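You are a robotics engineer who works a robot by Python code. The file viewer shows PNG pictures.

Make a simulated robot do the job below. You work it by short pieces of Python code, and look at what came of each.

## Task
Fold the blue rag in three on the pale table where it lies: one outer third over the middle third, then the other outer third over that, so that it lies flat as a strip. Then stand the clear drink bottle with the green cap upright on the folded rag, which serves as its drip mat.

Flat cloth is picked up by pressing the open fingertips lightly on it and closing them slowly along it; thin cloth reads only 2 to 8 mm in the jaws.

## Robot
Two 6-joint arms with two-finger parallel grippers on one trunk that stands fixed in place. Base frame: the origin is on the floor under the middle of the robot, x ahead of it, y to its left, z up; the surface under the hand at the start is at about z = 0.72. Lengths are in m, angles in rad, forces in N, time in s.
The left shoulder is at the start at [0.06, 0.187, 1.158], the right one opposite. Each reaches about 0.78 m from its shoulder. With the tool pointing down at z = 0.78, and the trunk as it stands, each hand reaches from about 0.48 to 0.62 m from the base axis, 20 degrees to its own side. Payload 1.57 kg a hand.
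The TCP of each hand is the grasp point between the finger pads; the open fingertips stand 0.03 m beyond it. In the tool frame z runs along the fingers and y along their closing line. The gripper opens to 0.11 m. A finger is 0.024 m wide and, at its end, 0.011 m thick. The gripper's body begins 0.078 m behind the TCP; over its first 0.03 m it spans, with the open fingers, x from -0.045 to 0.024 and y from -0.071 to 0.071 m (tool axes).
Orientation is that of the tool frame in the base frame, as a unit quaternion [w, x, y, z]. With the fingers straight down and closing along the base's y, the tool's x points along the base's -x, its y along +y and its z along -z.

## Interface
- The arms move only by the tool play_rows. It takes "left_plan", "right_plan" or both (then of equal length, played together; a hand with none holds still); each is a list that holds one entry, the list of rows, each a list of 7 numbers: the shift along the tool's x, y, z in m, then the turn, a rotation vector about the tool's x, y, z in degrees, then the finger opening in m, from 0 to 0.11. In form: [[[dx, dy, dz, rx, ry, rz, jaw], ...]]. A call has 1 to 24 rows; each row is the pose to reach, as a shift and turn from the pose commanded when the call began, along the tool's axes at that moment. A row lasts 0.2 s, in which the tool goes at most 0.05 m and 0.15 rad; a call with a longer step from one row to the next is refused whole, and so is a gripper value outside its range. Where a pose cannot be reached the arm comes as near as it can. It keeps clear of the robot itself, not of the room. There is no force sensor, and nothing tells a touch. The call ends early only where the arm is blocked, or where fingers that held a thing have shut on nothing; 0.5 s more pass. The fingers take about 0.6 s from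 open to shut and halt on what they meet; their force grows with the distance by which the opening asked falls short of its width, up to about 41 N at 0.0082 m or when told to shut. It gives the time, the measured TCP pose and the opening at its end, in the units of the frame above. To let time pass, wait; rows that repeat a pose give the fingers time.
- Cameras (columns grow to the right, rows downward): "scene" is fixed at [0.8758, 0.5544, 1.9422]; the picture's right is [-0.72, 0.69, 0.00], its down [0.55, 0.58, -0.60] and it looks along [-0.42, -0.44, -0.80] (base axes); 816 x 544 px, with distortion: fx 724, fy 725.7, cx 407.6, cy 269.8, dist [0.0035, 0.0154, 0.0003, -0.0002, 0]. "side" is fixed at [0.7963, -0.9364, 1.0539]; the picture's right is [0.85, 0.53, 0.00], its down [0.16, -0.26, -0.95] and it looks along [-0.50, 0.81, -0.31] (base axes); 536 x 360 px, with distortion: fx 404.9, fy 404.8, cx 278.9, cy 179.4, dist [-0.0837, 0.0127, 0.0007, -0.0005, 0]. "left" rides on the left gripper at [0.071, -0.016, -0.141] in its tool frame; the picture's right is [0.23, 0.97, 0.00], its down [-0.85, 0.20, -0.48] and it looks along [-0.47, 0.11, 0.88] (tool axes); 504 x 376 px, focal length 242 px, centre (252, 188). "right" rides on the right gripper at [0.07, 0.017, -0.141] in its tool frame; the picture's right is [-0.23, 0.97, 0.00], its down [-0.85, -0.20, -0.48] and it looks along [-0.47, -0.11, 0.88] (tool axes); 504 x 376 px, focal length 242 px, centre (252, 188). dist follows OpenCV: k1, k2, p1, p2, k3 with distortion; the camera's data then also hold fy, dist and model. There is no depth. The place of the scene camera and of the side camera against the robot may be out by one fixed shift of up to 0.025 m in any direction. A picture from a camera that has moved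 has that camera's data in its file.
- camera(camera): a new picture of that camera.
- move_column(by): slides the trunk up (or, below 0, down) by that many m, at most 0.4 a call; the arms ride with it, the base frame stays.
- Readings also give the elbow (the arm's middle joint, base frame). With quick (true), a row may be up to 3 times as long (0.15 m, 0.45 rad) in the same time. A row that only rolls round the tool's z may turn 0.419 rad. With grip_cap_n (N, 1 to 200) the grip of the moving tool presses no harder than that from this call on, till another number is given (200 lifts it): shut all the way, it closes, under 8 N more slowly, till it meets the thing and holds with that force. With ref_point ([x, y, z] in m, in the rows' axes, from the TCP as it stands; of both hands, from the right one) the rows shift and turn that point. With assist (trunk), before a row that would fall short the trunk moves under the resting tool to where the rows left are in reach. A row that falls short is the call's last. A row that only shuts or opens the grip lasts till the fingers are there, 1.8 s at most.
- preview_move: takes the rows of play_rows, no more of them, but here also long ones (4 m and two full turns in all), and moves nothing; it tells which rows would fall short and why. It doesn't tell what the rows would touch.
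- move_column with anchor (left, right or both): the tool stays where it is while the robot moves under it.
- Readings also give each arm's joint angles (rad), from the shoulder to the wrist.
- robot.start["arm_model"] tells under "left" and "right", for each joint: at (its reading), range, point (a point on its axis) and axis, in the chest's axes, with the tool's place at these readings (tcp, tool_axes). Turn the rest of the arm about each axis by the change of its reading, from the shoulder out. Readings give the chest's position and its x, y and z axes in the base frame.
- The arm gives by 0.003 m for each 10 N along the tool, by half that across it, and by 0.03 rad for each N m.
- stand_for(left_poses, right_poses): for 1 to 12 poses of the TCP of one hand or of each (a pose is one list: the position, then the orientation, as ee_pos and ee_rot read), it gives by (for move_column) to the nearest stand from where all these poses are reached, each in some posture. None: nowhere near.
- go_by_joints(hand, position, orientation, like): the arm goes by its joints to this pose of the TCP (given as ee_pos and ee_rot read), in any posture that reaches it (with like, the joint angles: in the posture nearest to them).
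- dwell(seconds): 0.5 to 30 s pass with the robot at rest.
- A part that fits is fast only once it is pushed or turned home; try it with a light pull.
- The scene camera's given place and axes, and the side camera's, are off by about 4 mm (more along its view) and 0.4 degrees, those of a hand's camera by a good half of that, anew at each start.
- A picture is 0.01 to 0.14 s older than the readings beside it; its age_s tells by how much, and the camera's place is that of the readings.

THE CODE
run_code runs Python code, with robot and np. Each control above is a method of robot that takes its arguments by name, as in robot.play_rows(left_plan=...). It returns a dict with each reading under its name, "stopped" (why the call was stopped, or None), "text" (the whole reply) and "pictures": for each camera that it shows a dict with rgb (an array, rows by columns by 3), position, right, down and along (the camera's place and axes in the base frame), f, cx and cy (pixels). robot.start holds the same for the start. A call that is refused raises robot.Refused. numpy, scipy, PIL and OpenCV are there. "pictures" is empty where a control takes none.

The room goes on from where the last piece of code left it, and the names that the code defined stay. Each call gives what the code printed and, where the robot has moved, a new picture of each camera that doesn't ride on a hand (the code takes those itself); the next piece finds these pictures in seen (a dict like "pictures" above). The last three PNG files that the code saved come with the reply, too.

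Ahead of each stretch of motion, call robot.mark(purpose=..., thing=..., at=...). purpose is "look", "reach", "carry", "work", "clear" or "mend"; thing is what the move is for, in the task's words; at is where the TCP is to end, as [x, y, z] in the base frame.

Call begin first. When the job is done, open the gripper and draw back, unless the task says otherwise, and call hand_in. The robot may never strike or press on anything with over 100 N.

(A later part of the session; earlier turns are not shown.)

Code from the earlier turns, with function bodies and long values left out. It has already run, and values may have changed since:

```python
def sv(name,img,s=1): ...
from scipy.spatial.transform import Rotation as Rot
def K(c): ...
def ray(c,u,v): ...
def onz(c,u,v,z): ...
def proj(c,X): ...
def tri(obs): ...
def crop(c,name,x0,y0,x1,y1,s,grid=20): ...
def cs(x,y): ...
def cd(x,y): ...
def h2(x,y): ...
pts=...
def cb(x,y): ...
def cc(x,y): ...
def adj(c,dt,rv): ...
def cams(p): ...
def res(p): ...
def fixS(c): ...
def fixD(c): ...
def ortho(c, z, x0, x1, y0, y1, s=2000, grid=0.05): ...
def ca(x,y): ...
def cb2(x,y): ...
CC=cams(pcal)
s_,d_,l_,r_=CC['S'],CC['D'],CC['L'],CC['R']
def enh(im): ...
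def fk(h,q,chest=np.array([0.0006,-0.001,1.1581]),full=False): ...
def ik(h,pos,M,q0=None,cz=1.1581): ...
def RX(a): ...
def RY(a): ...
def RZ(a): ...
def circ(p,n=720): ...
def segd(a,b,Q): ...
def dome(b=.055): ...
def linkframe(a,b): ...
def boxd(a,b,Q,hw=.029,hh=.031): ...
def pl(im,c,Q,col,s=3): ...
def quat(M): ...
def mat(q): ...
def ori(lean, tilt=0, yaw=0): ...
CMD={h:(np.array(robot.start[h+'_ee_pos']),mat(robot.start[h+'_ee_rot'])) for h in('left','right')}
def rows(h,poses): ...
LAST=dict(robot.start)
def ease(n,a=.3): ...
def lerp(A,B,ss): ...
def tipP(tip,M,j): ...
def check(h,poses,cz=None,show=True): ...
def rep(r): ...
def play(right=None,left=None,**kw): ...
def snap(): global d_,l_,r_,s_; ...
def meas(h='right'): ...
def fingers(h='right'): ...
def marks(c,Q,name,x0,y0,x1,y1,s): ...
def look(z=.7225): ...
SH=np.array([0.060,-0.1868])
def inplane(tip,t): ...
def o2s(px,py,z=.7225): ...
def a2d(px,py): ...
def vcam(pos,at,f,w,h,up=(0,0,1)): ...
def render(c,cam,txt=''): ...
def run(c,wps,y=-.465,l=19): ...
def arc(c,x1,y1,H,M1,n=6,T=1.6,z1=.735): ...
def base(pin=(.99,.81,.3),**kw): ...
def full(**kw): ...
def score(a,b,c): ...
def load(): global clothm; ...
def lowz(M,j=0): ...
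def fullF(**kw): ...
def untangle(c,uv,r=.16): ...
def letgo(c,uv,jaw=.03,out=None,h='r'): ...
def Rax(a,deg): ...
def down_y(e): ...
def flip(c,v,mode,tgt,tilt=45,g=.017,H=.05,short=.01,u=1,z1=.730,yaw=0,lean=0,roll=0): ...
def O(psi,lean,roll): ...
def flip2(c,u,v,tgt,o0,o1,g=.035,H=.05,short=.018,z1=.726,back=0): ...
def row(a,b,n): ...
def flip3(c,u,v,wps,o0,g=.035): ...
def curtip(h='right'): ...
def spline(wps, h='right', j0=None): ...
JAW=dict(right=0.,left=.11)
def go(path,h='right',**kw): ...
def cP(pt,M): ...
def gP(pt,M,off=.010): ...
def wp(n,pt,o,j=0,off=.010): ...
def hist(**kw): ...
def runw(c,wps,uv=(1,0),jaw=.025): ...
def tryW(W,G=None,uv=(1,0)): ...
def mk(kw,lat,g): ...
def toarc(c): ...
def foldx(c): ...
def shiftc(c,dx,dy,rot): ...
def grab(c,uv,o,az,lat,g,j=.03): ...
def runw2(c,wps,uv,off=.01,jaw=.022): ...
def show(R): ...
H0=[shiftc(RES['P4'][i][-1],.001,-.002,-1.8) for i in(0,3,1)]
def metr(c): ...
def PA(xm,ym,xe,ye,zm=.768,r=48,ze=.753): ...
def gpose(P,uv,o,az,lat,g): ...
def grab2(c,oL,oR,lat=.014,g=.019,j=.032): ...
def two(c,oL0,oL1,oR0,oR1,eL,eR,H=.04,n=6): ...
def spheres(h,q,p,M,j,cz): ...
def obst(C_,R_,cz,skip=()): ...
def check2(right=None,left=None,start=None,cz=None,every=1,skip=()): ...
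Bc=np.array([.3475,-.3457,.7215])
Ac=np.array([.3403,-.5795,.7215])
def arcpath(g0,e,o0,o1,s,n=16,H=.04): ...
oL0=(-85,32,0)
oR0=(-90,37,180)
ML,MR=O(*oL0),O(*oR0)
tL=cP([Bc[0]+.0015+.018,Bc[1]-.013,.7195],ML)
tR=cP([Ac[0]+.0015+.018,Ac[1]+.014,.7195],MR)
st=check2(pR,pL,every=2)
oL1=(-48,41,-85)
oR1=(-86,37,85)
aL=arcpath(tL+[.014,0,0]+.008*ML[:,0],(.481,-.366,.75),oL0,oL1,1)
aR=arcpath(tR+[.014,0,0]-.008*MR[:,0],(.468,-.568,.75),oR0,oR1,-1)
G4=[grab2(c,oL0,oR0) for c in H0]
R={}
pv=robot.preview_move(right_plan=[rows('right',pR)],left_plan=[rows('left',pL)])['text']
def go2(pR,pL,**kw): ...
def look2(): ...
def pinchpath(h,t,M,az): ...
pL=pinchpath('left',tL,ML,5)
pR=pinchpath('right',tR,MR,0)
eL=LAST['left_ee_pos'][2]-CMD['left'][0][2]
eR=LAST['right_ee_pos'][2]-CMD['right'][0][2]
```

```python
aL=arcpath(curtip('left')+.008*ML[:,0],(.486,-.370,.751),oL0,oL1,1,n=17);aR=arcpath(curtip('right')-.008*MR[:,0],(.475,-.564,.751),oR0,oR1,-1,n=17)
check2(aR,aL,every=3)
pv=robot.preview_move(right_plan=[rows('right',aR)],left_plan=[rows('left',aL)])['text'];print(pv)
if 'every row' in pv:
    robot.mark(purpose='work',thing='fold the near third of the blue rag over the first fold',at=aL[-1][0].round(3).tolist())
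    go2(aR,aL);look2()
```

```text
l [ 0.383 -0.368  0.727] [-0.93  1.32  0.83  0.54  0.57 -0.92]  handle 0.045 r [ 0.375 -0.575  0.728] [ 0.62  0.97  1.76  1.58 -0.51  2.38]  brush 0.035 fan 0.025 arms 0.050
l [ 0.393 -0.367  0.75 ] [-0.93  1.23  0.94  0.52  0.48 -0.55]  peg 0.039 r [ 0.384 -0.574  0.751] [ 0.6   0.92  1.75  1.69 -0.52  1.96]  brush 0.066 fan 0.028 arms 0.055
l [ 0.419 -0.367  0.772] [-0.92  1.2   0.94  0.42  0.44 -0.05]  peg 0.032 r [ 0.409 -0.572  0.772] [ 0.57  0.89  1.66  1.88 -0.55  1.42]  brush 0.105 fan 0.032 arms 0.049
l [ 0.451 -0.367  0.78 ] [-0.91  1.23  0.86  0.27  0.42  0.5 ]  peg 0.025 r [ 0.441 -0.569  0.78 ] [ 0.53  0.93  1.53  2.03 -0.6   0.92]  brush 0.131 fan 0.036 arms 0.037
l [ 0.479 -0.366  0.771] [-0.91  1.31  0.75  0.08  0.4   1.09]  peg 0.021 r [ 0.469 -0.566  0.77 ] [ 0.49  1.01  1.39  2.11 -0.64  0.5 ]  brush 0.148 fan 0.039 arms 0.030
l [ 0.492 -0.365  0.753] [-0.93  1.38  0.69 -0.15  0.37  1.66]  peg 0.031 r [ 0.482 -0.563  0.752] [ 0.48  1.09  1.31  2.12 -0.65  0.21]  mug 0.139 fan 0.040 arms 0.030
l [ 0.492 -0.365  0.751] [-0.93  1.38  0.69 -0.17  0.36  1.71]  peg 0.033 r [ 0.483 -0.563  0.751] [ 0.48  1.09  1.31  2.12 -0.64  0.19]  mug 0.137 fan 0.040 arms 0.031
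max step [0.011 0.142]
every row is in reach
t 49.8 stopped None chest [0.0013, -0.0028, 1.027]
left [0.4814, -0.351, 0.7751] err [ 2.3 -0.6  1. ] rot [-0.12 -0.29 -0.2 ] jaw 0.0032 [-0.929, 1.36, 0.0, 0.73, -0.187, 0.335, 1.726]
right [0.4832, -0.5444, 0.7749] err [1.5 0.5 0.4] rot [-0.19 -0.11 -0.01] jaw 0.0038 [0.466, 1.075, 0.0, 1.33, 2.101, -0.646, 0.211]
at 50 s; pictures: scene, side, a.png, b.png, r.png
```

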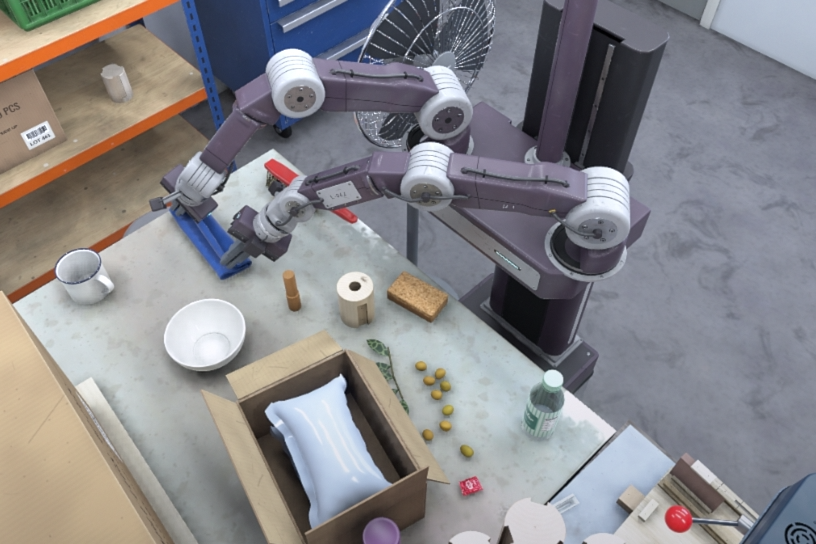

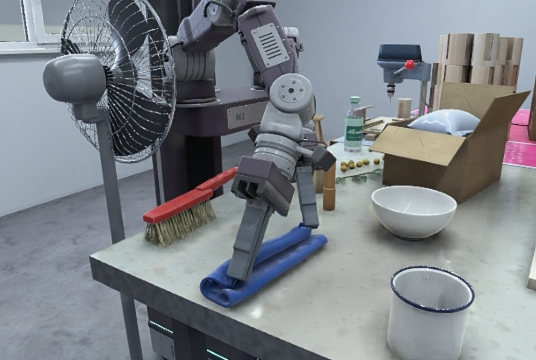

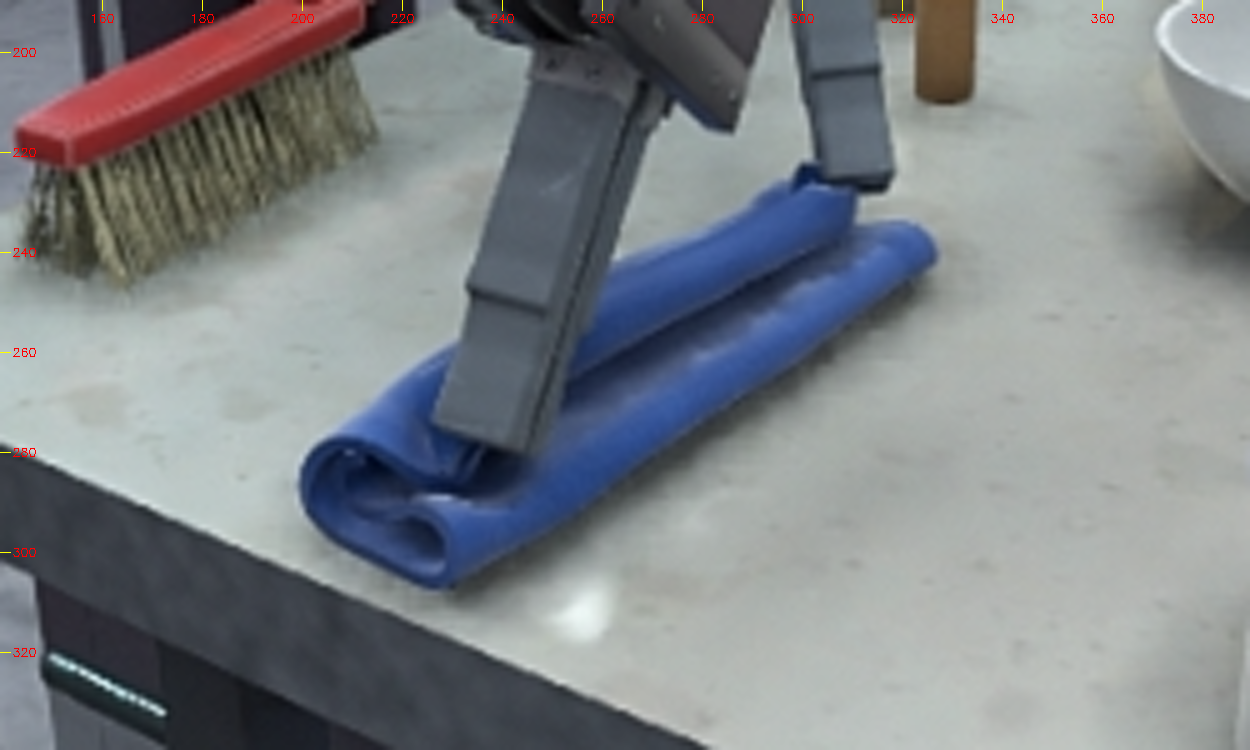

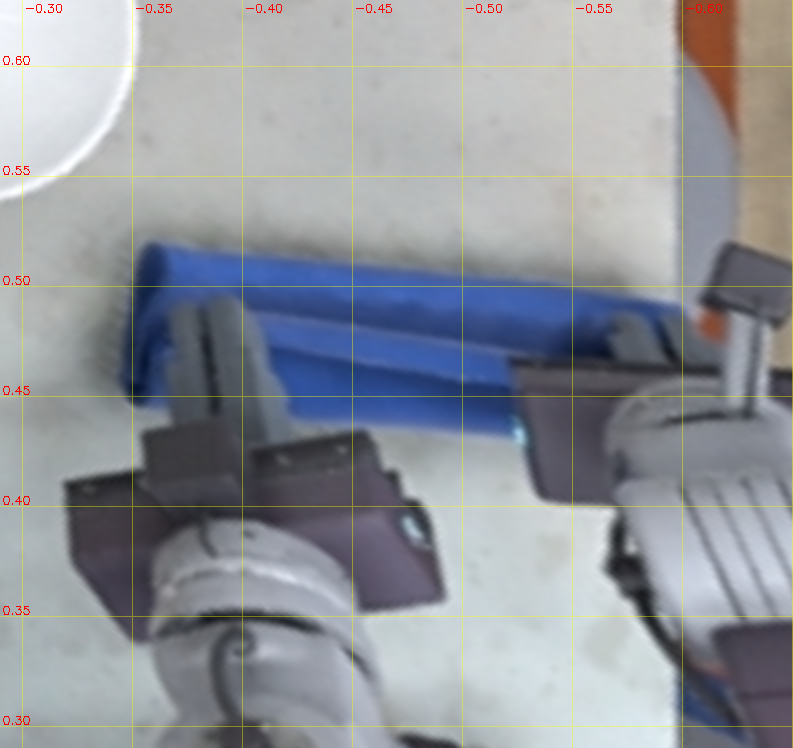

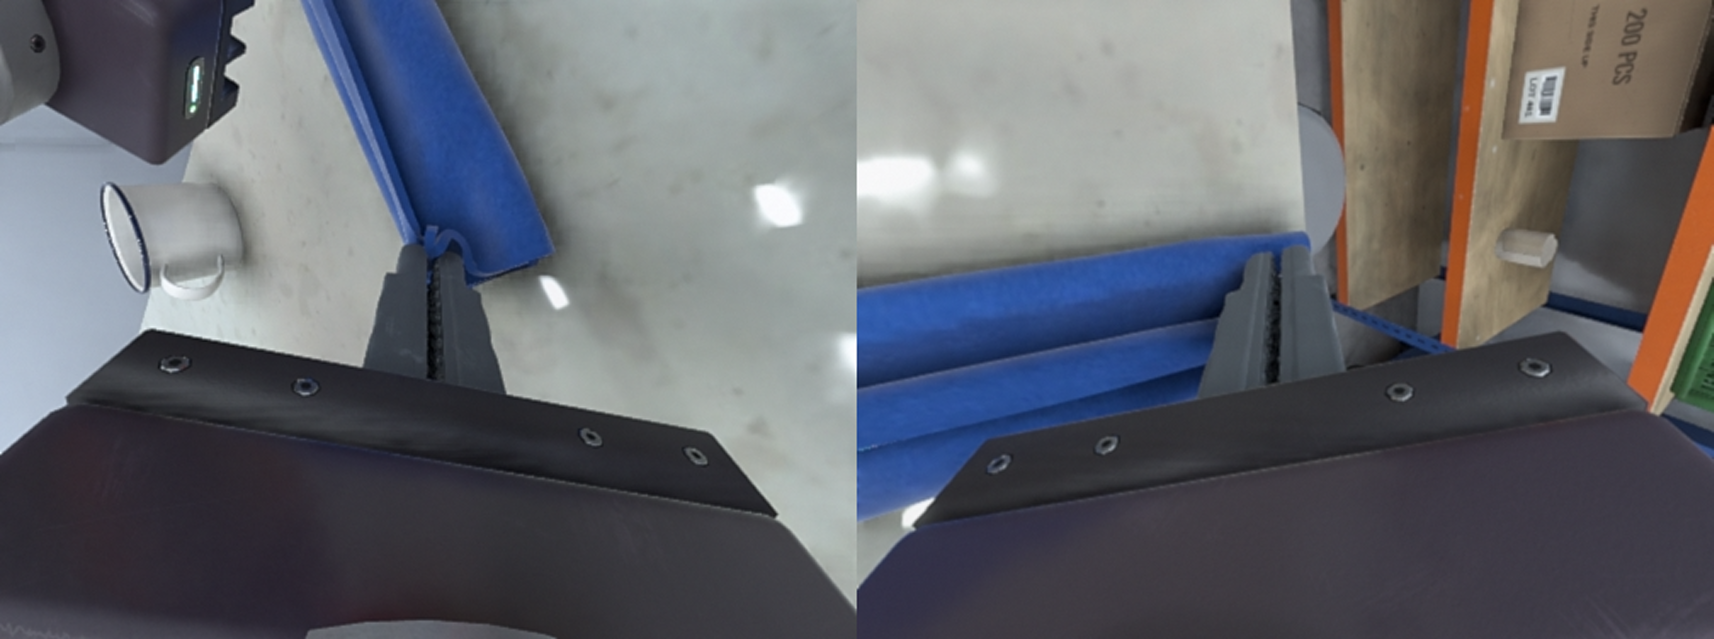

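```python
def relpath(h,out):
    M=CMD[h][1];t=curtip(h);up=M[:,1]*np.sign(M[2,1])
    return spline([(2,t+up*.007,M,.022),(1,t+up*.008+[.002,0,.001],M,.024),(4,t+up*.008+np.array(out),M,.024)],h)
pL=relpath('left',[.004,.012,.038]);pR=relpath('right',[.02,.008,.036])
check2(pR,pL)
pv=robot.preview_move(right_plan=[rows('right',pR)],left_plan=[rows('left',pL)])['text'];print(pv)
if 'every row' in pv:
    robot.mark(purpose='clear',thing='blue rag',at=pL[-1][0].round(3).tolist())
    go2(pR,pL);look2()
```

```text
l [ 0.493 -0.367  0.753] [-0.93  1.4   0.65 -0.16  0.39  1.7 ]  peg 0.034 r [ 0.483 -0.565  0.752] [ 0.48  1.09  1.3   2.12 -0.65  0.17]  mug 0.138 fan 0.039 arms 0.031
l [ 0.495 -0.369  0.756] [-0.93  1.41  0.6  -0.15  0.42  1.69]  peg 0.036 r [ 0.484 -0.568  0.755] [ 0.48  1.09  1.29  2.14 -0.65  0.15]  mug 0.138 fan 0.039 arms 0.031
l [ 0.498 -0.37   0.758] [-0.93  1.43  0.56 -0.14  0.44  1.67]  peg 0.035 r [ 0.486 -0.569  0.756] [ 0.48  1.09  1.27  2.15 -0.66  0.13]  mug 0.137 fan 0.039 arms 0.031
l [ 0.499 -0.368  0.765] [-0.92  1.4   0.6  -0.13  0.44  1.67]  peg 0.034 r [ 0.49  -0.568  0.763] [ 0.48  1.09  1.25  2.18 -0.68  0.1 ]  mug 0.140 fan 0.040 arms 0.031
l [ 0.499 -0.364  0.777] [-0.92  1.34  0.68 -0.13  0.42  1.66]  peg 0.032 r [ 0.496 -0.565  0.775] [ 0.47  1.07  1.23  2.22 -0.71  0.06]  mug 0.145 fan 0.041 arms 0.033
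l [ 0.5   -0.36   0.789] [-0.91  1.29  0.74 -0.13  0.41  1.66]  peg 0.032 r [ 0.502 -0.562  0.786] [ 0.46  1.06  1.21  2.25 -0.73  0.02]  mug 0.151 fan 0.042 arms 0.034
l [ 0.5   -0.358  0.795] [-0.91  1.26  0.77 -0.12  0.4   1.65]  peg 0.033 r [ 0.504 -0.561  0.791] [ 0.45  1.05  1.2   2.27 -0.75  0.01]  mug 0.149 fan 0.043 arms 0.035
max step [0.014 0.   ]
every row is in reach
t 52.0 stopped None chest [0.0013, -0.0028, 1.027]
left [0.4878, -0.3434, 0.818] err [ 1.2 -0.   0.7] rot [-0.08 -0.08 -0.01] jaw 0.0253 [-0.909, 1.239, 0.0, 0.808, -0.129, 0.38, 1.656]
right [0.5028, -0.543, 0.8147] err [ 0.   0.2 -0.6] rot [ 0.02  0.01 -0.05] jaw 0.0228 [0.447, 1.037, 0.0, 1.222, 2.253, -0.742, 0.031]
at 52 s; pictures: scene, side, a.png, b.png, r.png
```

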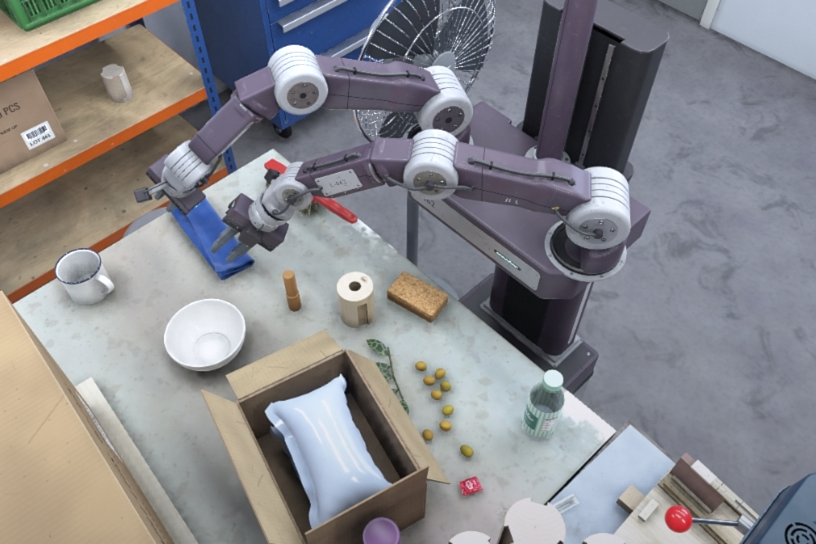

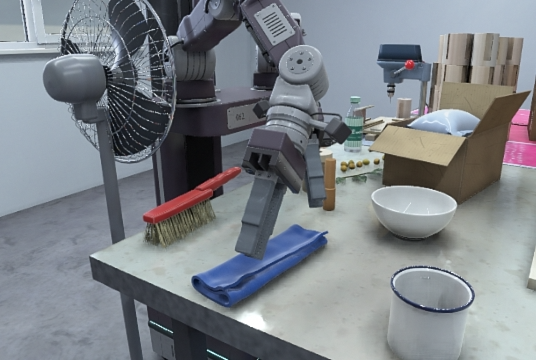

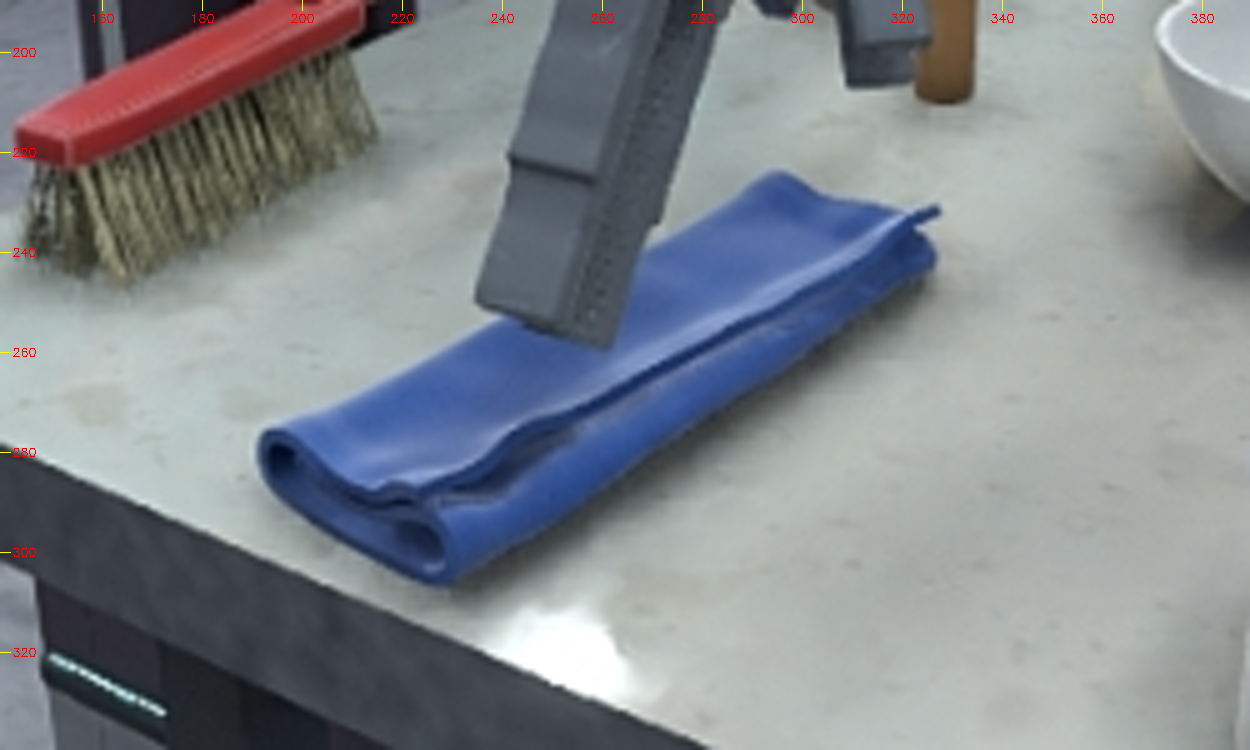

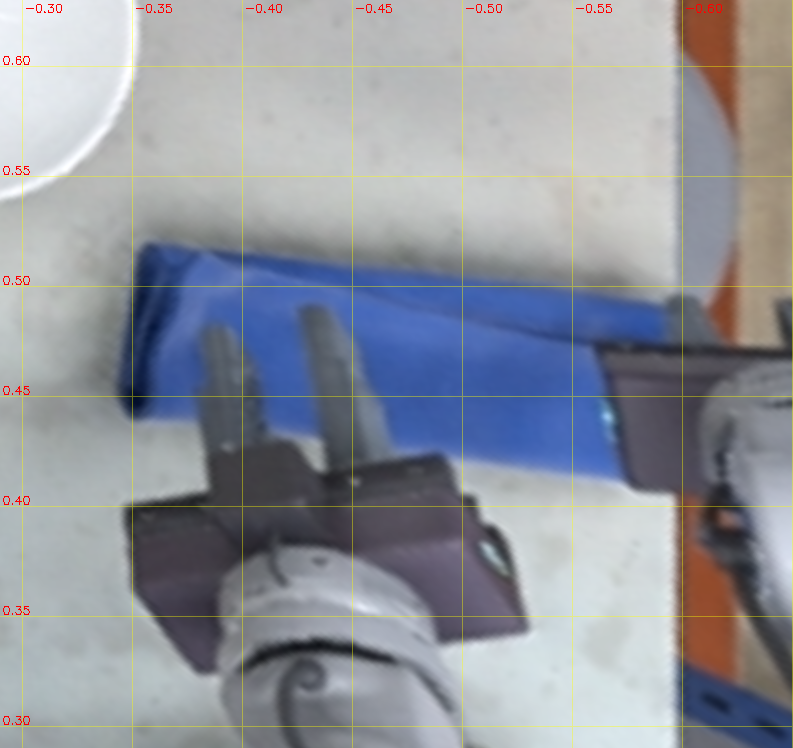

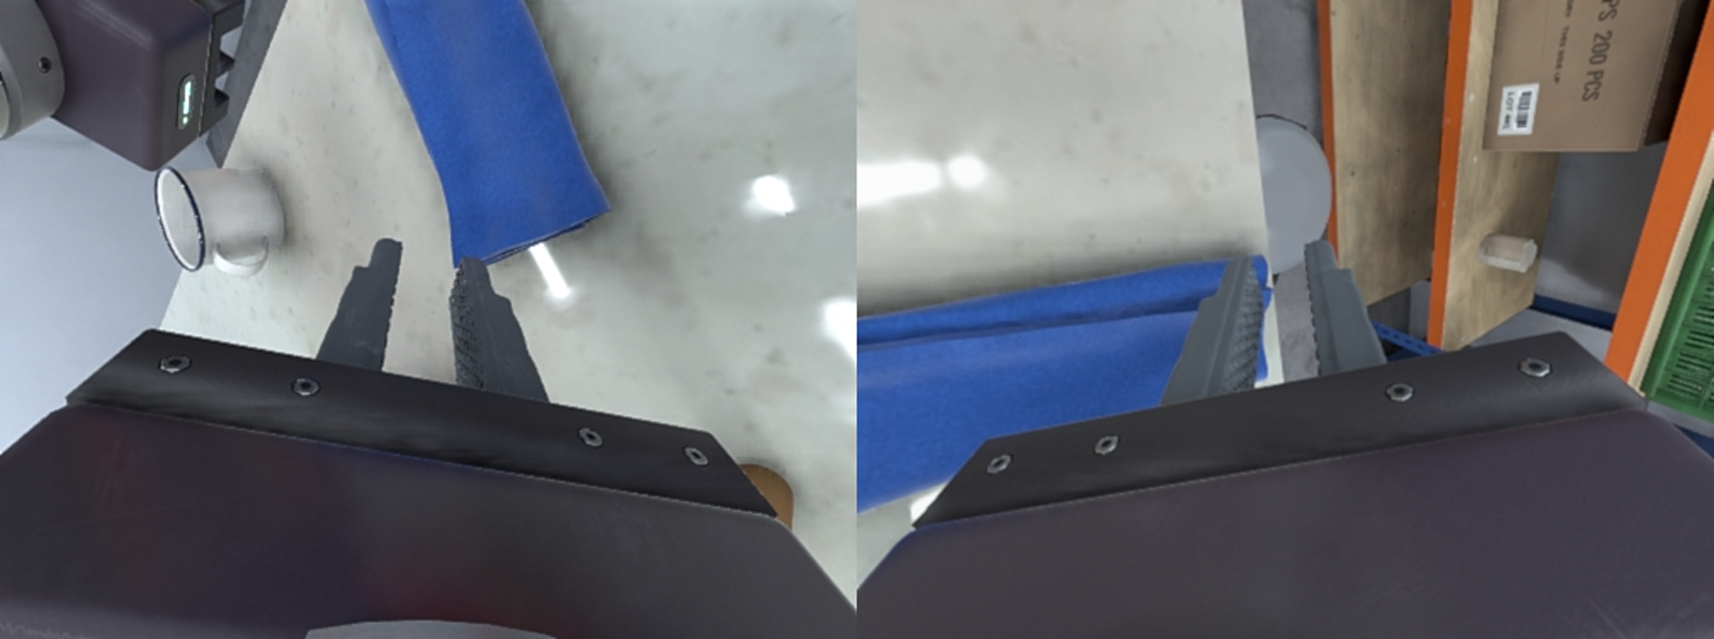

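```python
BOT=np.array([.2957,.3100]);SHL=np.array([.06,.187])
def pol(sh,az,r,z): return np.array([sh[0]+r*np.cos(np.radians(az)),sh[1]+r*np.sin(np.radians(az)),z])
print('drill head',tri([(CC['S'],770,520),(CC['D'],400,55)]))
LB=52;PSI=78;MB=O(PSI,LB,0);gz=.808
gt=np.array([*BOT,gz])+.03*MB[:,2];hd=np.array([np.cos(np.radians(PSI)),np.sin(np.radians(PSI)),0])
pre=gt-hd*.075+[0,0,.075];print('pre',pre)
def tp_(sh,az,r,z,o): return pol(sh,az,r,z),O(*o)
pL=spline([(6,*tp_(SHL,-46,.56,.93,(-42,32,-70)),.04),(8,*tp_(SHL,-12,.39,.98,(-15,16,-45)),.07),(9,*tp_(SHL,40,.32,.98,(20,4,-15)),.10),(7,*tp_(SHL,72,.31,.97,(45,0,0)),.11),(4,*tp_(SHL,73,.31,.97,(46,0,0)),.11)],'left')
pR=spline([(8,*tp_(SH,-38,.55,.90,(-62,43,62)),.04),(7,*tp_(SH,-20,.49,.955,(-28,48,42)),.07),(7,*tp_(SH,18,.46,.96,(15,50,22)),.10),(7,*tp_(SH,51,.47,.93,(56,51,6)),.10),(5,pre,MB,.10)],'right')
st=check2(pR,pL,every=2)
pg=lerp(pR[-1],tipP(gt,MB,.10),ease(5));check2(pg,None,start=st)
print(robot.preview_move(right_plan=[rows('right',pR[1::2]+pg)],left_plan=[rows('left',pL[1::2]+pL[-1:]*5)])['text'])
```

```text
drill head (array([0.33093601, 0.65616392, 1.0250511 ]), [0.0041, 0.0041])
pre [0.28502172 0.25976265 0.86453016]
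l [ 0.496 -0.352  0.803] [-0.91  1.21  0.83 -0.13  0.41  1.63]  peg 0.036 r [ 0.504 -0.56   0.795] [ 0.45  1.03  1.24  2.23 -0.72 -0.01]  mug 0.149 fan 0.043 arms 0.031
l [ 0.476 -0.309  0.855] [-0.9   0.94  1.17 -0.14  0.39  1.56]  peg 0.062 r [ 0.501 -0.555  0.819] [ 0.45  0.92  1.4   2.14 -0.64 -0.07]  mug 0.153 fan 0.044 arms 0.032
l [ 0.454 -0.247  0.913] [-0.86  0.66  1.43 -0.11  0.48  1.44]  peg 0.068 r [ 0.497 -0.546  0.854] [ 0.46  0.77  1.56  2.04 -0.56 -0.18]  mug 0.165 fan 0.045 arms 0.056
l [ 0.448 -0.183  0.94 ] [-0.79  0.49  1.57 -0.09  0.56  1.33]  box 0.096 r [ 0.494 -0.533  0.888] [ 0.46  0.63  1.7   1.96 -0.47 -0.33]  mug 0.181 fan 0.047 arms 0.090
l [ 0.446 -0.105  0.958] [-0.66  0.34  1.69 -0.05  0.66  1.19]  box 0.073 r [ 0.495 -0.514  0.91 ] [ 0.46  0.53  1.82  1.87 -0.39 -0.44]  mug 0.192 fan 0.048 arms 0.137
l [ 0.445 -0.017  0.971] [-0.49  0.22  1.77 -0.01  0.78  1.01]  box 0.088 r [ 0.504 -0.474  0.93 ] [ 0.42  0.41  1.94  1.71 -0.31 -0.47]  peg 0.204 fan 0.052 arms 0.188
l [0.443 0.068 0.979] [-0.3   0.15  1.82  0.01  0.87  0.81]  box 0.099 r [ 0.515 -0.417  0.947] [ 0.34  0.31  2.06  1.5  -0.24 -0.44]  peg 0.195 fan 0.056 arms 0.225
l [0.437 0.142 0.98 ] [-0.1   0.12  1.84  0.03  0.93  0.62]  box 0.105 r [ 0.52  -0.354  0.955] [ 0.25  0.22  2.17  1.17 -0.19 -0.27]  peg 0.181 fan 0.059 arms 0.225
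l [0.416 0.216 0.98 ] [0.11 0.08 1.86 0.05 0.99 0.42]  bottle 0.104 r [ 0.518 -0.276  0.957] [ 0.12  0.15  2.28  0.8  -0.18 -0.04]  peg 0.137 fan 0.062 arms 0.225
l [0.382 0.286 0.98 ] [0.33 0.07 1.88 0.04 1.05 0.22]  logs 0.081 r [ 0.512 -0.18   0.959] [-0.08  0.1   2.35  0.62 -0.19  0.02]  peg 0.109 fan 0.056 arms 0.225
l [0.343 0.347 0.98 ] [0.54 0.07 1.87 0.03 1.11 0.04]  logs 0.075 r [ 0.503 -0.085  0.96 ] [-0.28  0.1   2.35  0.51 -0.19  0.01]  box 0.084 fan 0.050 arms 0.225
l [0.305 0.393 0.98 ] [ 0.71  0.08  1.85  0.03  1.15 -0.11]  bottle 0.085 r [ 0.488 -0.008  0.959] [-0.42  0.13  2.33  0.22 -0.2   0.16]  box 0.058 fan 0.048 arms 0.225
l [0.258 0.428 0.978] [ 0.9   0.08  1.86  0.02  1.17 -0.25]  drill 0.054 r [0.448 0.064 0.953] [-0.57  0.14  2.36 -0.04 -0.25  0.28]  box 0.056 fan 0.047 arms 0.189
l [0.204 0.459 0.974] [ 1.09  0.08  1.87  0.01  1.18 -0.37]  drill 0.025 r [0.398 0.128 0.943] [-0.71  0.17  2.37 -0.21 -0.3   0.32]  box 0.062 fan 0.046 arms 0.149
l [0.164 0.479 0.971] [ 1.23  0.1   1.85  0.    1.18 -0.45]  drill 0.024 r [0.356 0.178 0.93 ] [-0.82  0.23  2.35 -0.37 -0.35  0.36]  bottle 0.074 fan 0.048 arms 0.106
l [0.154 0.482 0.97 ] [ 1.26  0.11  1.85 -0.    1.18 -0.47]  drill 0.019 r [0.319 0.222 0.902] [-0.89  0.36  2.31 -0.48 -0.46  0.33]  bottle 0.037 fan 0.052 arms 0.078
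l [0.151 0.483 0.97 ] [ 1.27  0.11  1.85 -0.    1.18 -0.47]  drill 0.019 r [0.29  0.255 0.87 ] [-0.93  0.51  2.25 -0.58 -0.57  0.28]  bottle 0.036 fan 0.055 arms 0.070
l [0.151 0.483 0.97 ] [ 1.27  0.11  1.85 -0.    1.18 -0.47]  drill 0.019 r [0.285 0.26  0.865] [-0.92  0.54  2.23 -0.65 -0.59  0.28]  bottle 0.039 fan 0.055 arms 0.072
max step [0.047 0.155]
r [0.287 0.267 0.857] [-0.93  0.58  2.2  -0.63 -0.59  0.27]  bottle 0.034 fan 0.056 arms 0.076
r [0.291 0.286 0.838] [-0.95  0.67  2.12 -0.59 -0.6   0.25]  bottle 0.022 fan 0.059 arms 0.090
r [0.295 0.307 0.816] [-0.98  0.77  2.02 -0.56 -0.59  0.24]  bottle 0.014 fan 0.063 arms 0.089
r [0.299 0.326 0.797] [-1.    0.86  1.91 -0.54 -0.58  0.24]  bottle 0.011 fan 0.067 arms 0.082
r [0.301 0.333 0.79 ] [-1.01  0.9   1.87 -0.54 -0.57  0.24]  bottle 0.003 fan 0.068 arms 0.080
max step [0.03 0.  ]
right hand would fall short: row 13 (row 13: joint 5 at its end (1 is at the shoulder); short by 0.066 m and 4.887 rad; the last pose is in reach with the trunk moved by -0.1 m; with assist the robot looks for a place from which the rows are in reach)
at 52 s; pictures: scene, side
```

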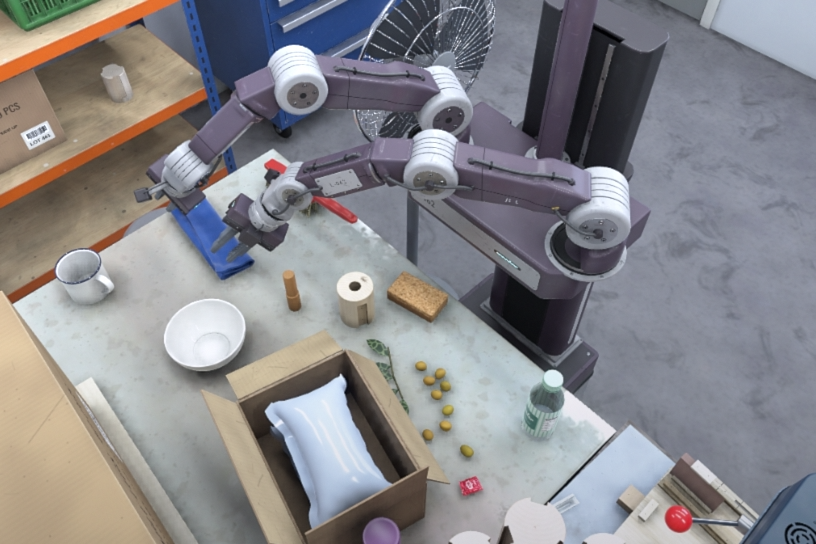

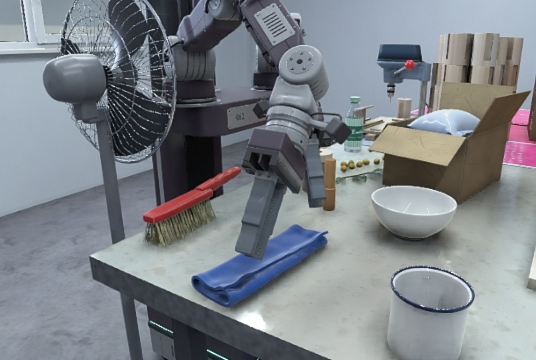

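```python
def rows(h,poses):
    p0,M0=CMD[h];out=[];prev=np.zeros(3)
    for p,M,j in poses:
        v=Rot.from_matrix(M0.T@M).as_rotvec(degrees=True);n=np.linalg.norm(v)
        if n>1:
            alt=v*(1-360/n)
            if np.linalg.norm(alt-prev)<np.linalg.norm(v-prev): v=alt
        prev=v;out.append([*map(float,M0.T@(np.array(p)-p0)),*map(float,v),float(j)])
    return out
LB=56;PSI=78;MB=O(PSI,LB,0);gz=.812
gt=np.array([*BOT,gz])+.03*MB[:,2];pre=gt-hd*.075+[0,0,.06]
pL=spline([(4,*tp_(SHL,-47,.57,.92,(-42,33,-72)),.04),(6,*tp_(SHL,-14,.39,.98,(-16,17,-47)),.07),(6,*tp_(SHL,36,.30,.98,(15,5,-18)),.10),(6,*tp_(SHL,77,.27,.97,(42,0,0)),.11),(2,*tp_(SHL,78,.27,.97,(43,0,0)),.11)],'left')
pR=spline([(5,*tp_(SH,-38,.56,.88,(-66,46,66)),.04),(5,*tp_(SH,-21,.51,.955,(-31,53,45)),.07),(5,*tp_(SH,16,.48,.96,(11,55,25)),.10),(5,*tp_(SH,49,.48,.925,(52,56,8)),.10),(4,pre,MB,.10)],'right')
st=check2(pR,pL,every=2)
pg=lerp(pR[-1],tipP(gt,MB,.10),ease(5));check2(pg,None,start=st,every=4)
pv=robot.preview_move(right_plan=[rows('right',pR[1::2]+pg)],left_plan=[rows('left',pL[1::2]+pL[-1:]*5)])['text'];print(pv)
print(np.round(rows('right',pR),3)[::3])
```

```text
l [ 0.492 -0.345  0.811] [-0.91  1.16  0.9  -0.14  0.39  1.64]  peg 0.040 r [ 0.504 -0.56   0.798] [ 0.45  1.01  1.27  2.2  -0.7   0.01]  mug 0.149 fan 0.044 arms 0.026
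l [ 0.459 -0.272  0.892] [-0.89  0.75  1.36 -0.16  0.42  1.55]  peg 0.055 r [ 0.502 -0.549  0.837] [ 0.43  0.85  1.51  1.98 -0.6  -0.01]  mug 0.155 fan 0.046 arms 0.033
l [ 0.446 -0.185  0.935] [-0.8   0.49  1.59 -0.11  0.54  1.4 ]  peg 0.095 r [ 0.501 -0.532  0.88 ] [ 0.43  0.67  1.73  1.73 -0.5  -0.05]  mug 0.172 fan 0.049 arms 0.075
l [ 0.444 -0.076  0.962] [-0.62  0.29  1.74 -0.05  0.69  1.17]  box 0.078 r [ 0.514 -0.488  0.917] [ 0.38  0.5   1.92  1.43 -0.41 -0.03]  mug 0.188 fan 0.053 arms 0.133
l [0.441 0.04  0.978] [-0.37  0.15  1.83 -0.    0.83  0.91]  box 0.097 r [ 0.533 -0.412  0.949] [ 0.29  0.35  2.09  1.07 -0.34  0.05]  peg 0.181 fan 0.058 arms 0.199
l [0.43  0.144 0.98 ] [-0.1   0.09  1.88  0.03  0.92  0.63]  box 0.107 r [ 0.535 -0.318  0.957] [ 0.16  0.23  2.25  0.66 -0.33  0.24]  peg 0.160 fan 0.062 arms 0.225
l [0.388 0.248 0.98 ] [0.22 0.02 1.93 0.05 1.01 0.32]  bottle 0.083 r [ 0.53  -0.183  0.959] [-0.1   0.16  2.36  0.5  -0.35  0.22]  peg 0.110 fan 0.055 arms 0.225
l [0.33  0.335 0.98 ] [0.53 0.   1.95 0.04 1.09 0.02]  bottle 0.087 r [ 0.521 -0.054  0.96 ] [-0.35  0.19  2.34  0.38 -0.36  0.17]  box 0.064 fan 0.049 arms 0.225
l [0.272 0.385 0.979] [ 0.78 -0.02  1.97  0.03  1.13 -0.2 ]  bottle 0.081 r [0.478 0.051 0.953] [-0.54  0.21  2.37  0.12 -0.43  0.24]  box 0.051 fan 0.048 arms 0.201
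l [0.195 0.422 0.975] [ 1.07 -0.05  2.01  0.02  1.15 -0.42]  drill 0.060 r [0.405 0.142 0.935] [-0.74  0.26  2.41 -0.07 -0.51  0.22]  box 0.050 fan 0.048 arms 0.148
l [0.133 0.446 0.971] [ 1.29 -0.03  2.01  0.    1.16 -0.58]  drill 0.061 r [0.347 0.205 0.908] [-0.86  0.37  2.38 -0.27 -0.59  0.22]  bottle 0.043 fan 0.051 arms 0.096
l [0.118 0.451 0.97 ] [ 1.35 -0.03  2.01 -0.    1.16 -0.61]  drill 0.062 r [0.295 0.253 0.864] [-0.92  0.57  2.3  -0.46 -0.73  0.17]  bottle 0.033 fan 0.056 arms 0.077
l [0.116 0.451 0.97 ] [ 1.36 -0.03  2.01 -0.    1.16 -0.61]  drill 0.062 r [0.285 0.261 0.855] [-0.9   0.61  2.27 -0.57 -0.75  0.17]  bottle 0.039 fan 0.057 arms 0.080
max step [0.067 0.207]
r [0.287 0.268 0.849] [-0.91  0.64  2.24 -0.56 -0.75  0.17]  bottle 0.034 fan 0.058 arms 0.083
r [0.301 0.334 0.795] [-1.    0.91  1.91 -0.49 -0.69  0.18]  bottle 0.009 fan 0.068 arms 0.083
max step [0.027 0.   ]
every row is in reach
[[-1.00000e-03  2.00000e-03 -6.00000e-03 -1.45500e+00  1.34600e+00
  -4.30900e+00  2.70000e-02]
 [-9.00000e-03  2.10000e-02 -6.70000e-02 -9.33300e+00  8.24700e+00
  -2.61330e+01  3.70000e-02]
 [ 1.00000e-03  1.40000e-02 -1.41000e-01 -1.90150e+01  1.75180e+01
  -5.06860e+01  5.20000e-02]
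 [ 3.00000e-02 -5.00000e-02 -2.37000e-01 -3.17220e+01  3.09440e+01
  -7.70910e+01  7.00000e-02]
 [ 4.50000e-02 -1.88000e-01 -3.46000e-01 -4.67360e+01  4.67140e+01
  -1.03250e+02  8.80000e-02]
 [ 4.70000e-02 -3.28000e-01 -4.49000e-01 -6.72440e+01  6.35330e+01
  -1.23728e+02  1.00000e-01]
 [-2.80000e-02 -4.60000e-01 -5.14000e-01 -9.20940e+01  8.22820e+01
  -1.38541e+02  1.00000e-01]
 [-9.30000e-02 -5.69000e-01 -5.29000e-01 -1.16078e+02  1.00978e+02
  -1.43634e+02  1.00000e-01]]
at 52 s; pictures: scene, side
```

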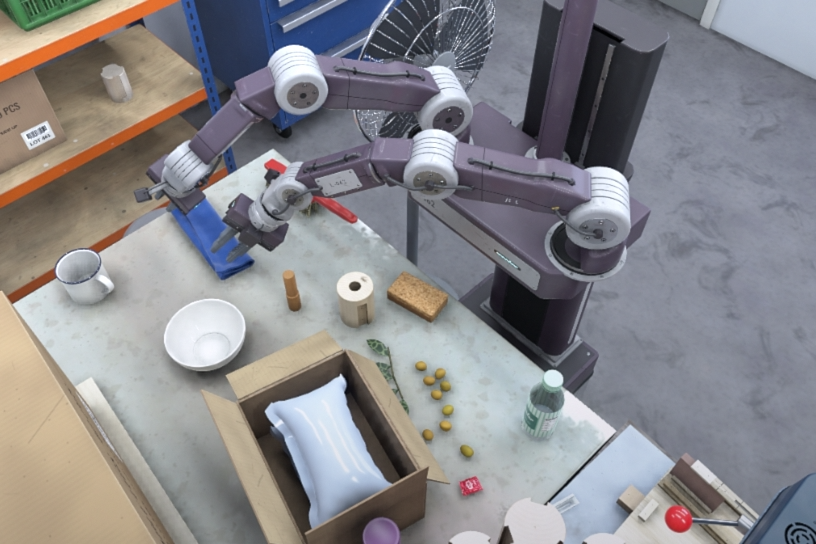

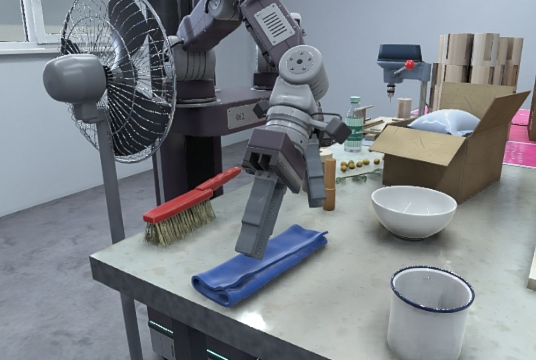

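```python
pR=spline([(5,*tp_(SH,-38.5,.565,.875,(-70,42,68)),.04),(5,*tp_(SH,-21,.51,.955,(-33,52,46)),.07),(5,*tp_(SH,16,.48,.96,(11,55,25)),.10),(5,*tp_(SH,50,.475,.925,(53,56,8)),.10),(4,pre,MB,.10)],'right')
st=check2(pR,pL,every=3)
Mp=O(-35,LB,0);print(ik('right',np.array([.467,-.465,.826]),Mp,[.6,.7,0,2.2,0,-.8,0],1.027))
pv=robot.preview_move(right_plan=[rows('right',pR)],left_plan=[rows('left',pL)])['text'];print(pv)
if 'every row' in pv:
    robot.mark(purpose='reach',thing='clear drink bottle with the green cap',at=[*BOT.tolist(),gz])
    go2(pR,pL,quick=True);look()
```

```text
l [ 0.492 -0.345  0.811] [-0.91  1.16  0.9  -0.14  0.39  1.64]  peg 0.040 r [ 0.504 -0.56   0.797] [ 0.45  1.02  1.24  2.24 -0.72 -0.02]  mug 0.149 fan 0.043 arms 0.031
l [ 0.449 -0.23   0.92 ] [-0.85  0.6   1.49 -0.14  0.48  1.48]  peg 0.074 r [ 0.502 -0.546  0.856] [ 0.44  0.79  1.51  2.09 -0.6  -0.21]  mug 0.161 fan 0.046 arms 0.060
l [ 0.444 -0.076  0.962] [-0.62  0.29  1.74 -0.05  0.69  1.17]  box 0.078 r [ 0.514 -0.494  0.914] [ 0.38  0.54  1.82  1.75 -0.44 -0.27]  mug 0.184 fan 0.053 arms 0.137
l [0.438 0.093 0.98 ] [-0.24  0.12  1.85  0.01  0.88  0.77]  box 0.102 r [ 0.536 -0.37   0.955] [ 0.22  0.29  2.14  1.05 -0.32 -0.  ]  peg 0.182 fan 0.061 arms 0.225
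l [0.388 0.248 0.98 ] [0.22 0.02 1.93 0.05 1.01 0.32]  bottle 0.083 r [ 0.53  -0.183  0.959] [-0.12  0.16  2.35  0.57 -0.34  0.17]  peg 0.110 fan 0.055 arms 0.225
l [0.303 0.363 0.98 ] [ 0.65 -0.01  1.95  0.04  1.12 -0.09]  bottle 0.083 r [ 0.506 -0.001  0.958] [-0.44  0.2   2.35  0.23 -0.39  0.22]  box 0.054 fan 0.048 arms 0.225
l [0.195 0.422 0.975] [ 1.07 -0.05  2.01  0.02  1.15 -0.42]  drill 0.060 r [0.396 0.143 0.935] [-0.76  0.25  2.43 -0.07 -0.52  0.22]  box 0.055 fan 0.048 arms 0.140
l [0.121 0.45  0.97 ] [ 1.34 -0.03  2.01 -0.    1.16 -0.61]  drill 0.061 r [0.313 0.233 0.885] [-0.9   0.47  2.35 -0.37 -0.67  0.19]  bottle 0.029 fan 0.054 arms 0.078
l [0.116 0.451 0.97 ] [ 1.36 -0.03  2.01 -0.    1.16 -0.61]  drill 0.062 r [0.285 0.261 0.855] [-0.9   0.61  2.27 -0.57 -0.75  0.17]  bottle 0.039 fan 0.057 arms 0.080
max step [0.066 0.219]
(array([ 0.59022852,  0.78494845,  0.        ,  2.22384436,  0.02260502,
       -0.84295035, -0.00330095]), 3.8570941143849043e-13)
every row is in reach
t 58.1 stopped None chest [-0.0, 0.0001, 1.0274]
left [0.1179, 0.4515, 0.999] err [ 1.8  0.4 -1. ] rot [-0.36 -0.02 -0.29] jaw 0.11 [1.358, -0.023, 0.0, 2.009, 0.0, 1.159, -0.611]
right [0.2818, 0.2391, 0.871] err [ 1.7  2.5 -1. ] rot [-0.22 -0.07 -0.28] jaw 0.0994 [-0.906, 0.614, 0.0, 2.258, -0.567, -0.742, 0.173]
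at 58 s; pictures: scene, side, r.png, a.png, b.png
```

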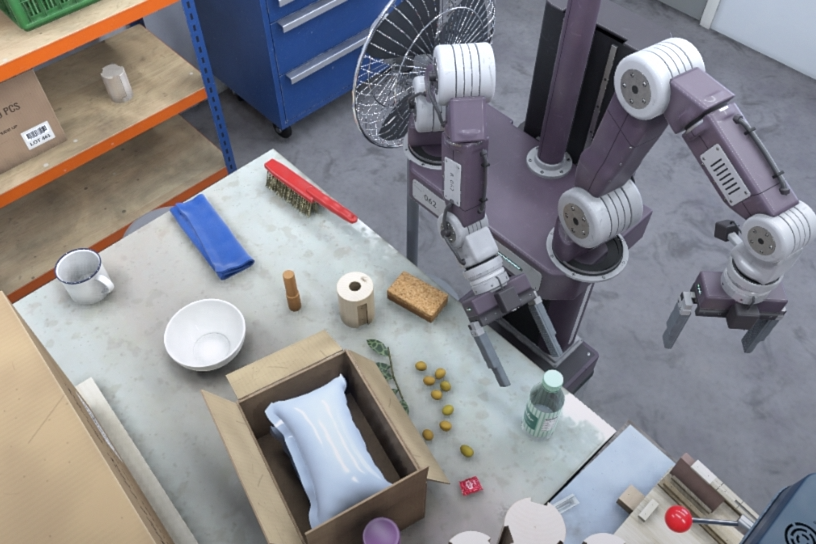

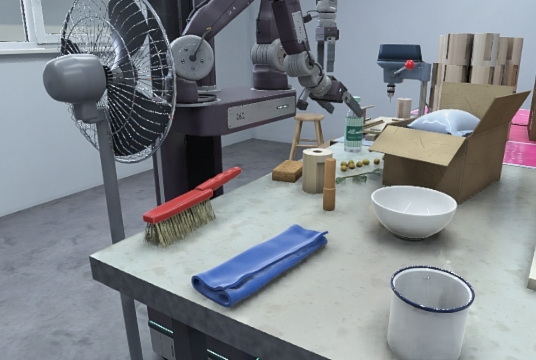

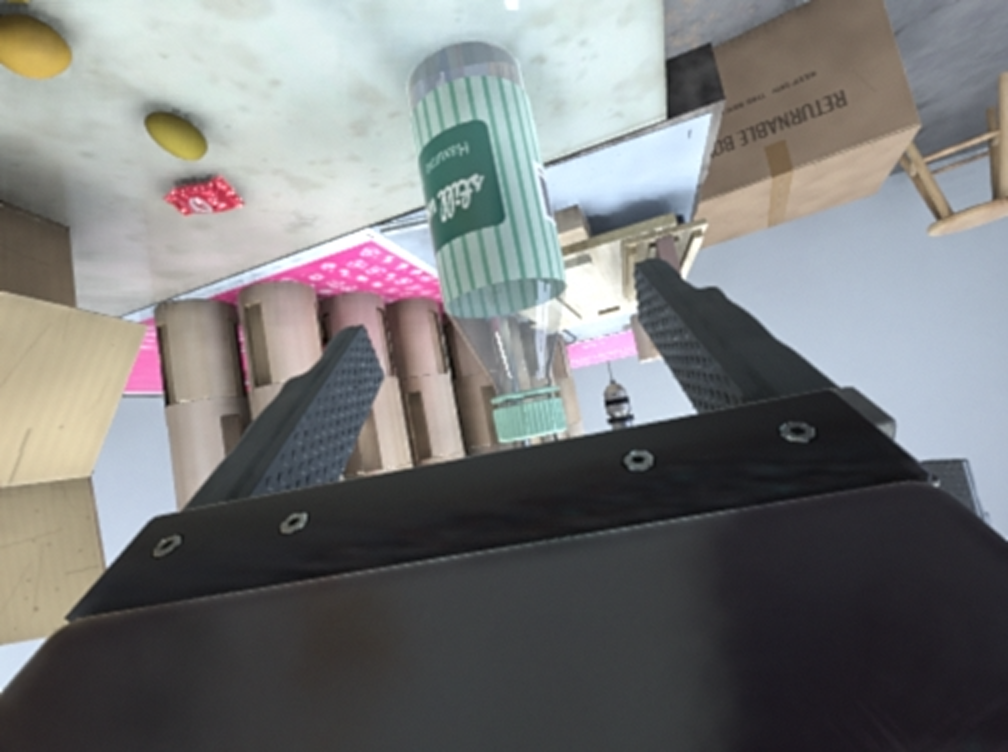

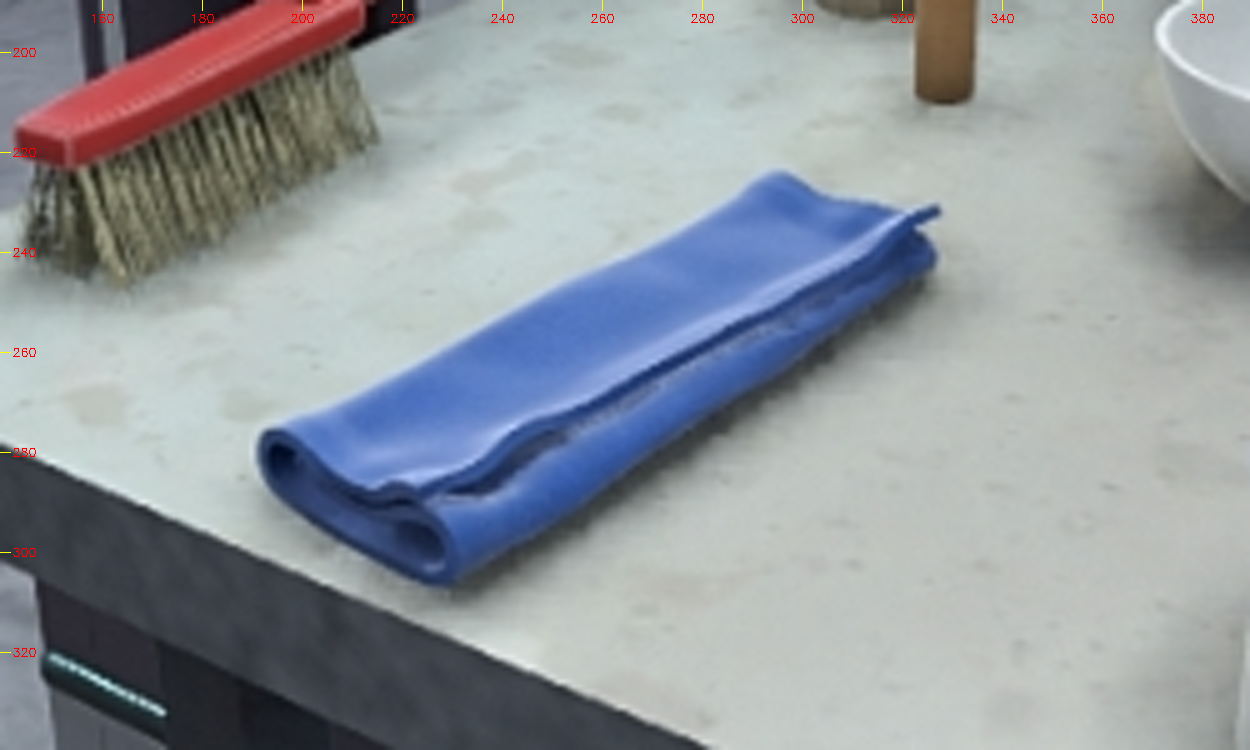

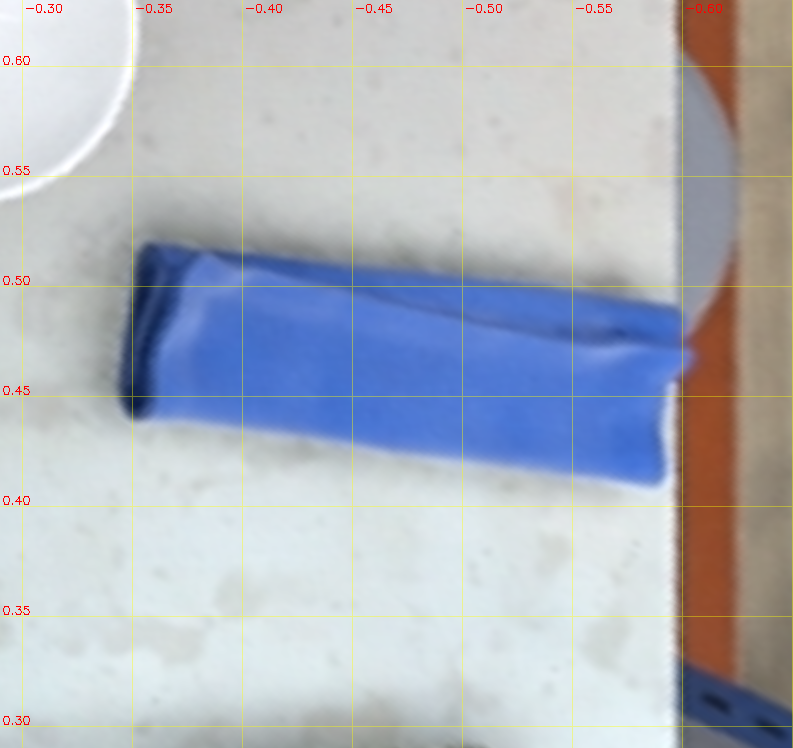

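```python
F2_=dict(s=s_,d=d_)
print('B corner',tri([(s_,*o2s(203,253)),(d_,*a2d(940,206))]),'A corner',tri([(s_,*o2s(698,353)),(d_,*a2d(418,492))]))
def ring(c,r,z,n=40): t=np.linspace(0,2*np.pi,n,endpoint=False);return np.c_[c[0]+r*np.cos(t),c[1]+r*np.sin(t),np.full(n,z)]
def bot(c,z0): return np.vstack([ring(c,.028,z0),ring(c,.028,z0+.112),ring(c,.0155,z0+.178,20)])
marks(r_,bot(BOT,.718),'a.png',160,0,350,240,4)
print('cap',tri([(r_,*h2(534,435)),(s_,*pts['cap']['S']),(d_,*pts['cap']['D'])]))
sv('b.png',ortho(s_,.733,0.38,0.56,-0.62,-0.31,3500,grid=.02))
```

```text
B corner (array([ 0.52274326, -0.36169198,  0.7488647 ]), [0.0001, 0.0001]) A corner (array([ 0.47757264, -0.58505135,  0.74502284]), [0.0006, 0.0006])
cap (array([0.29620079, 0.30973139, 0.89708676]), [0.0014, 0.0006, 0.0014])
at 58 s; pictures: a.png, b.png
```

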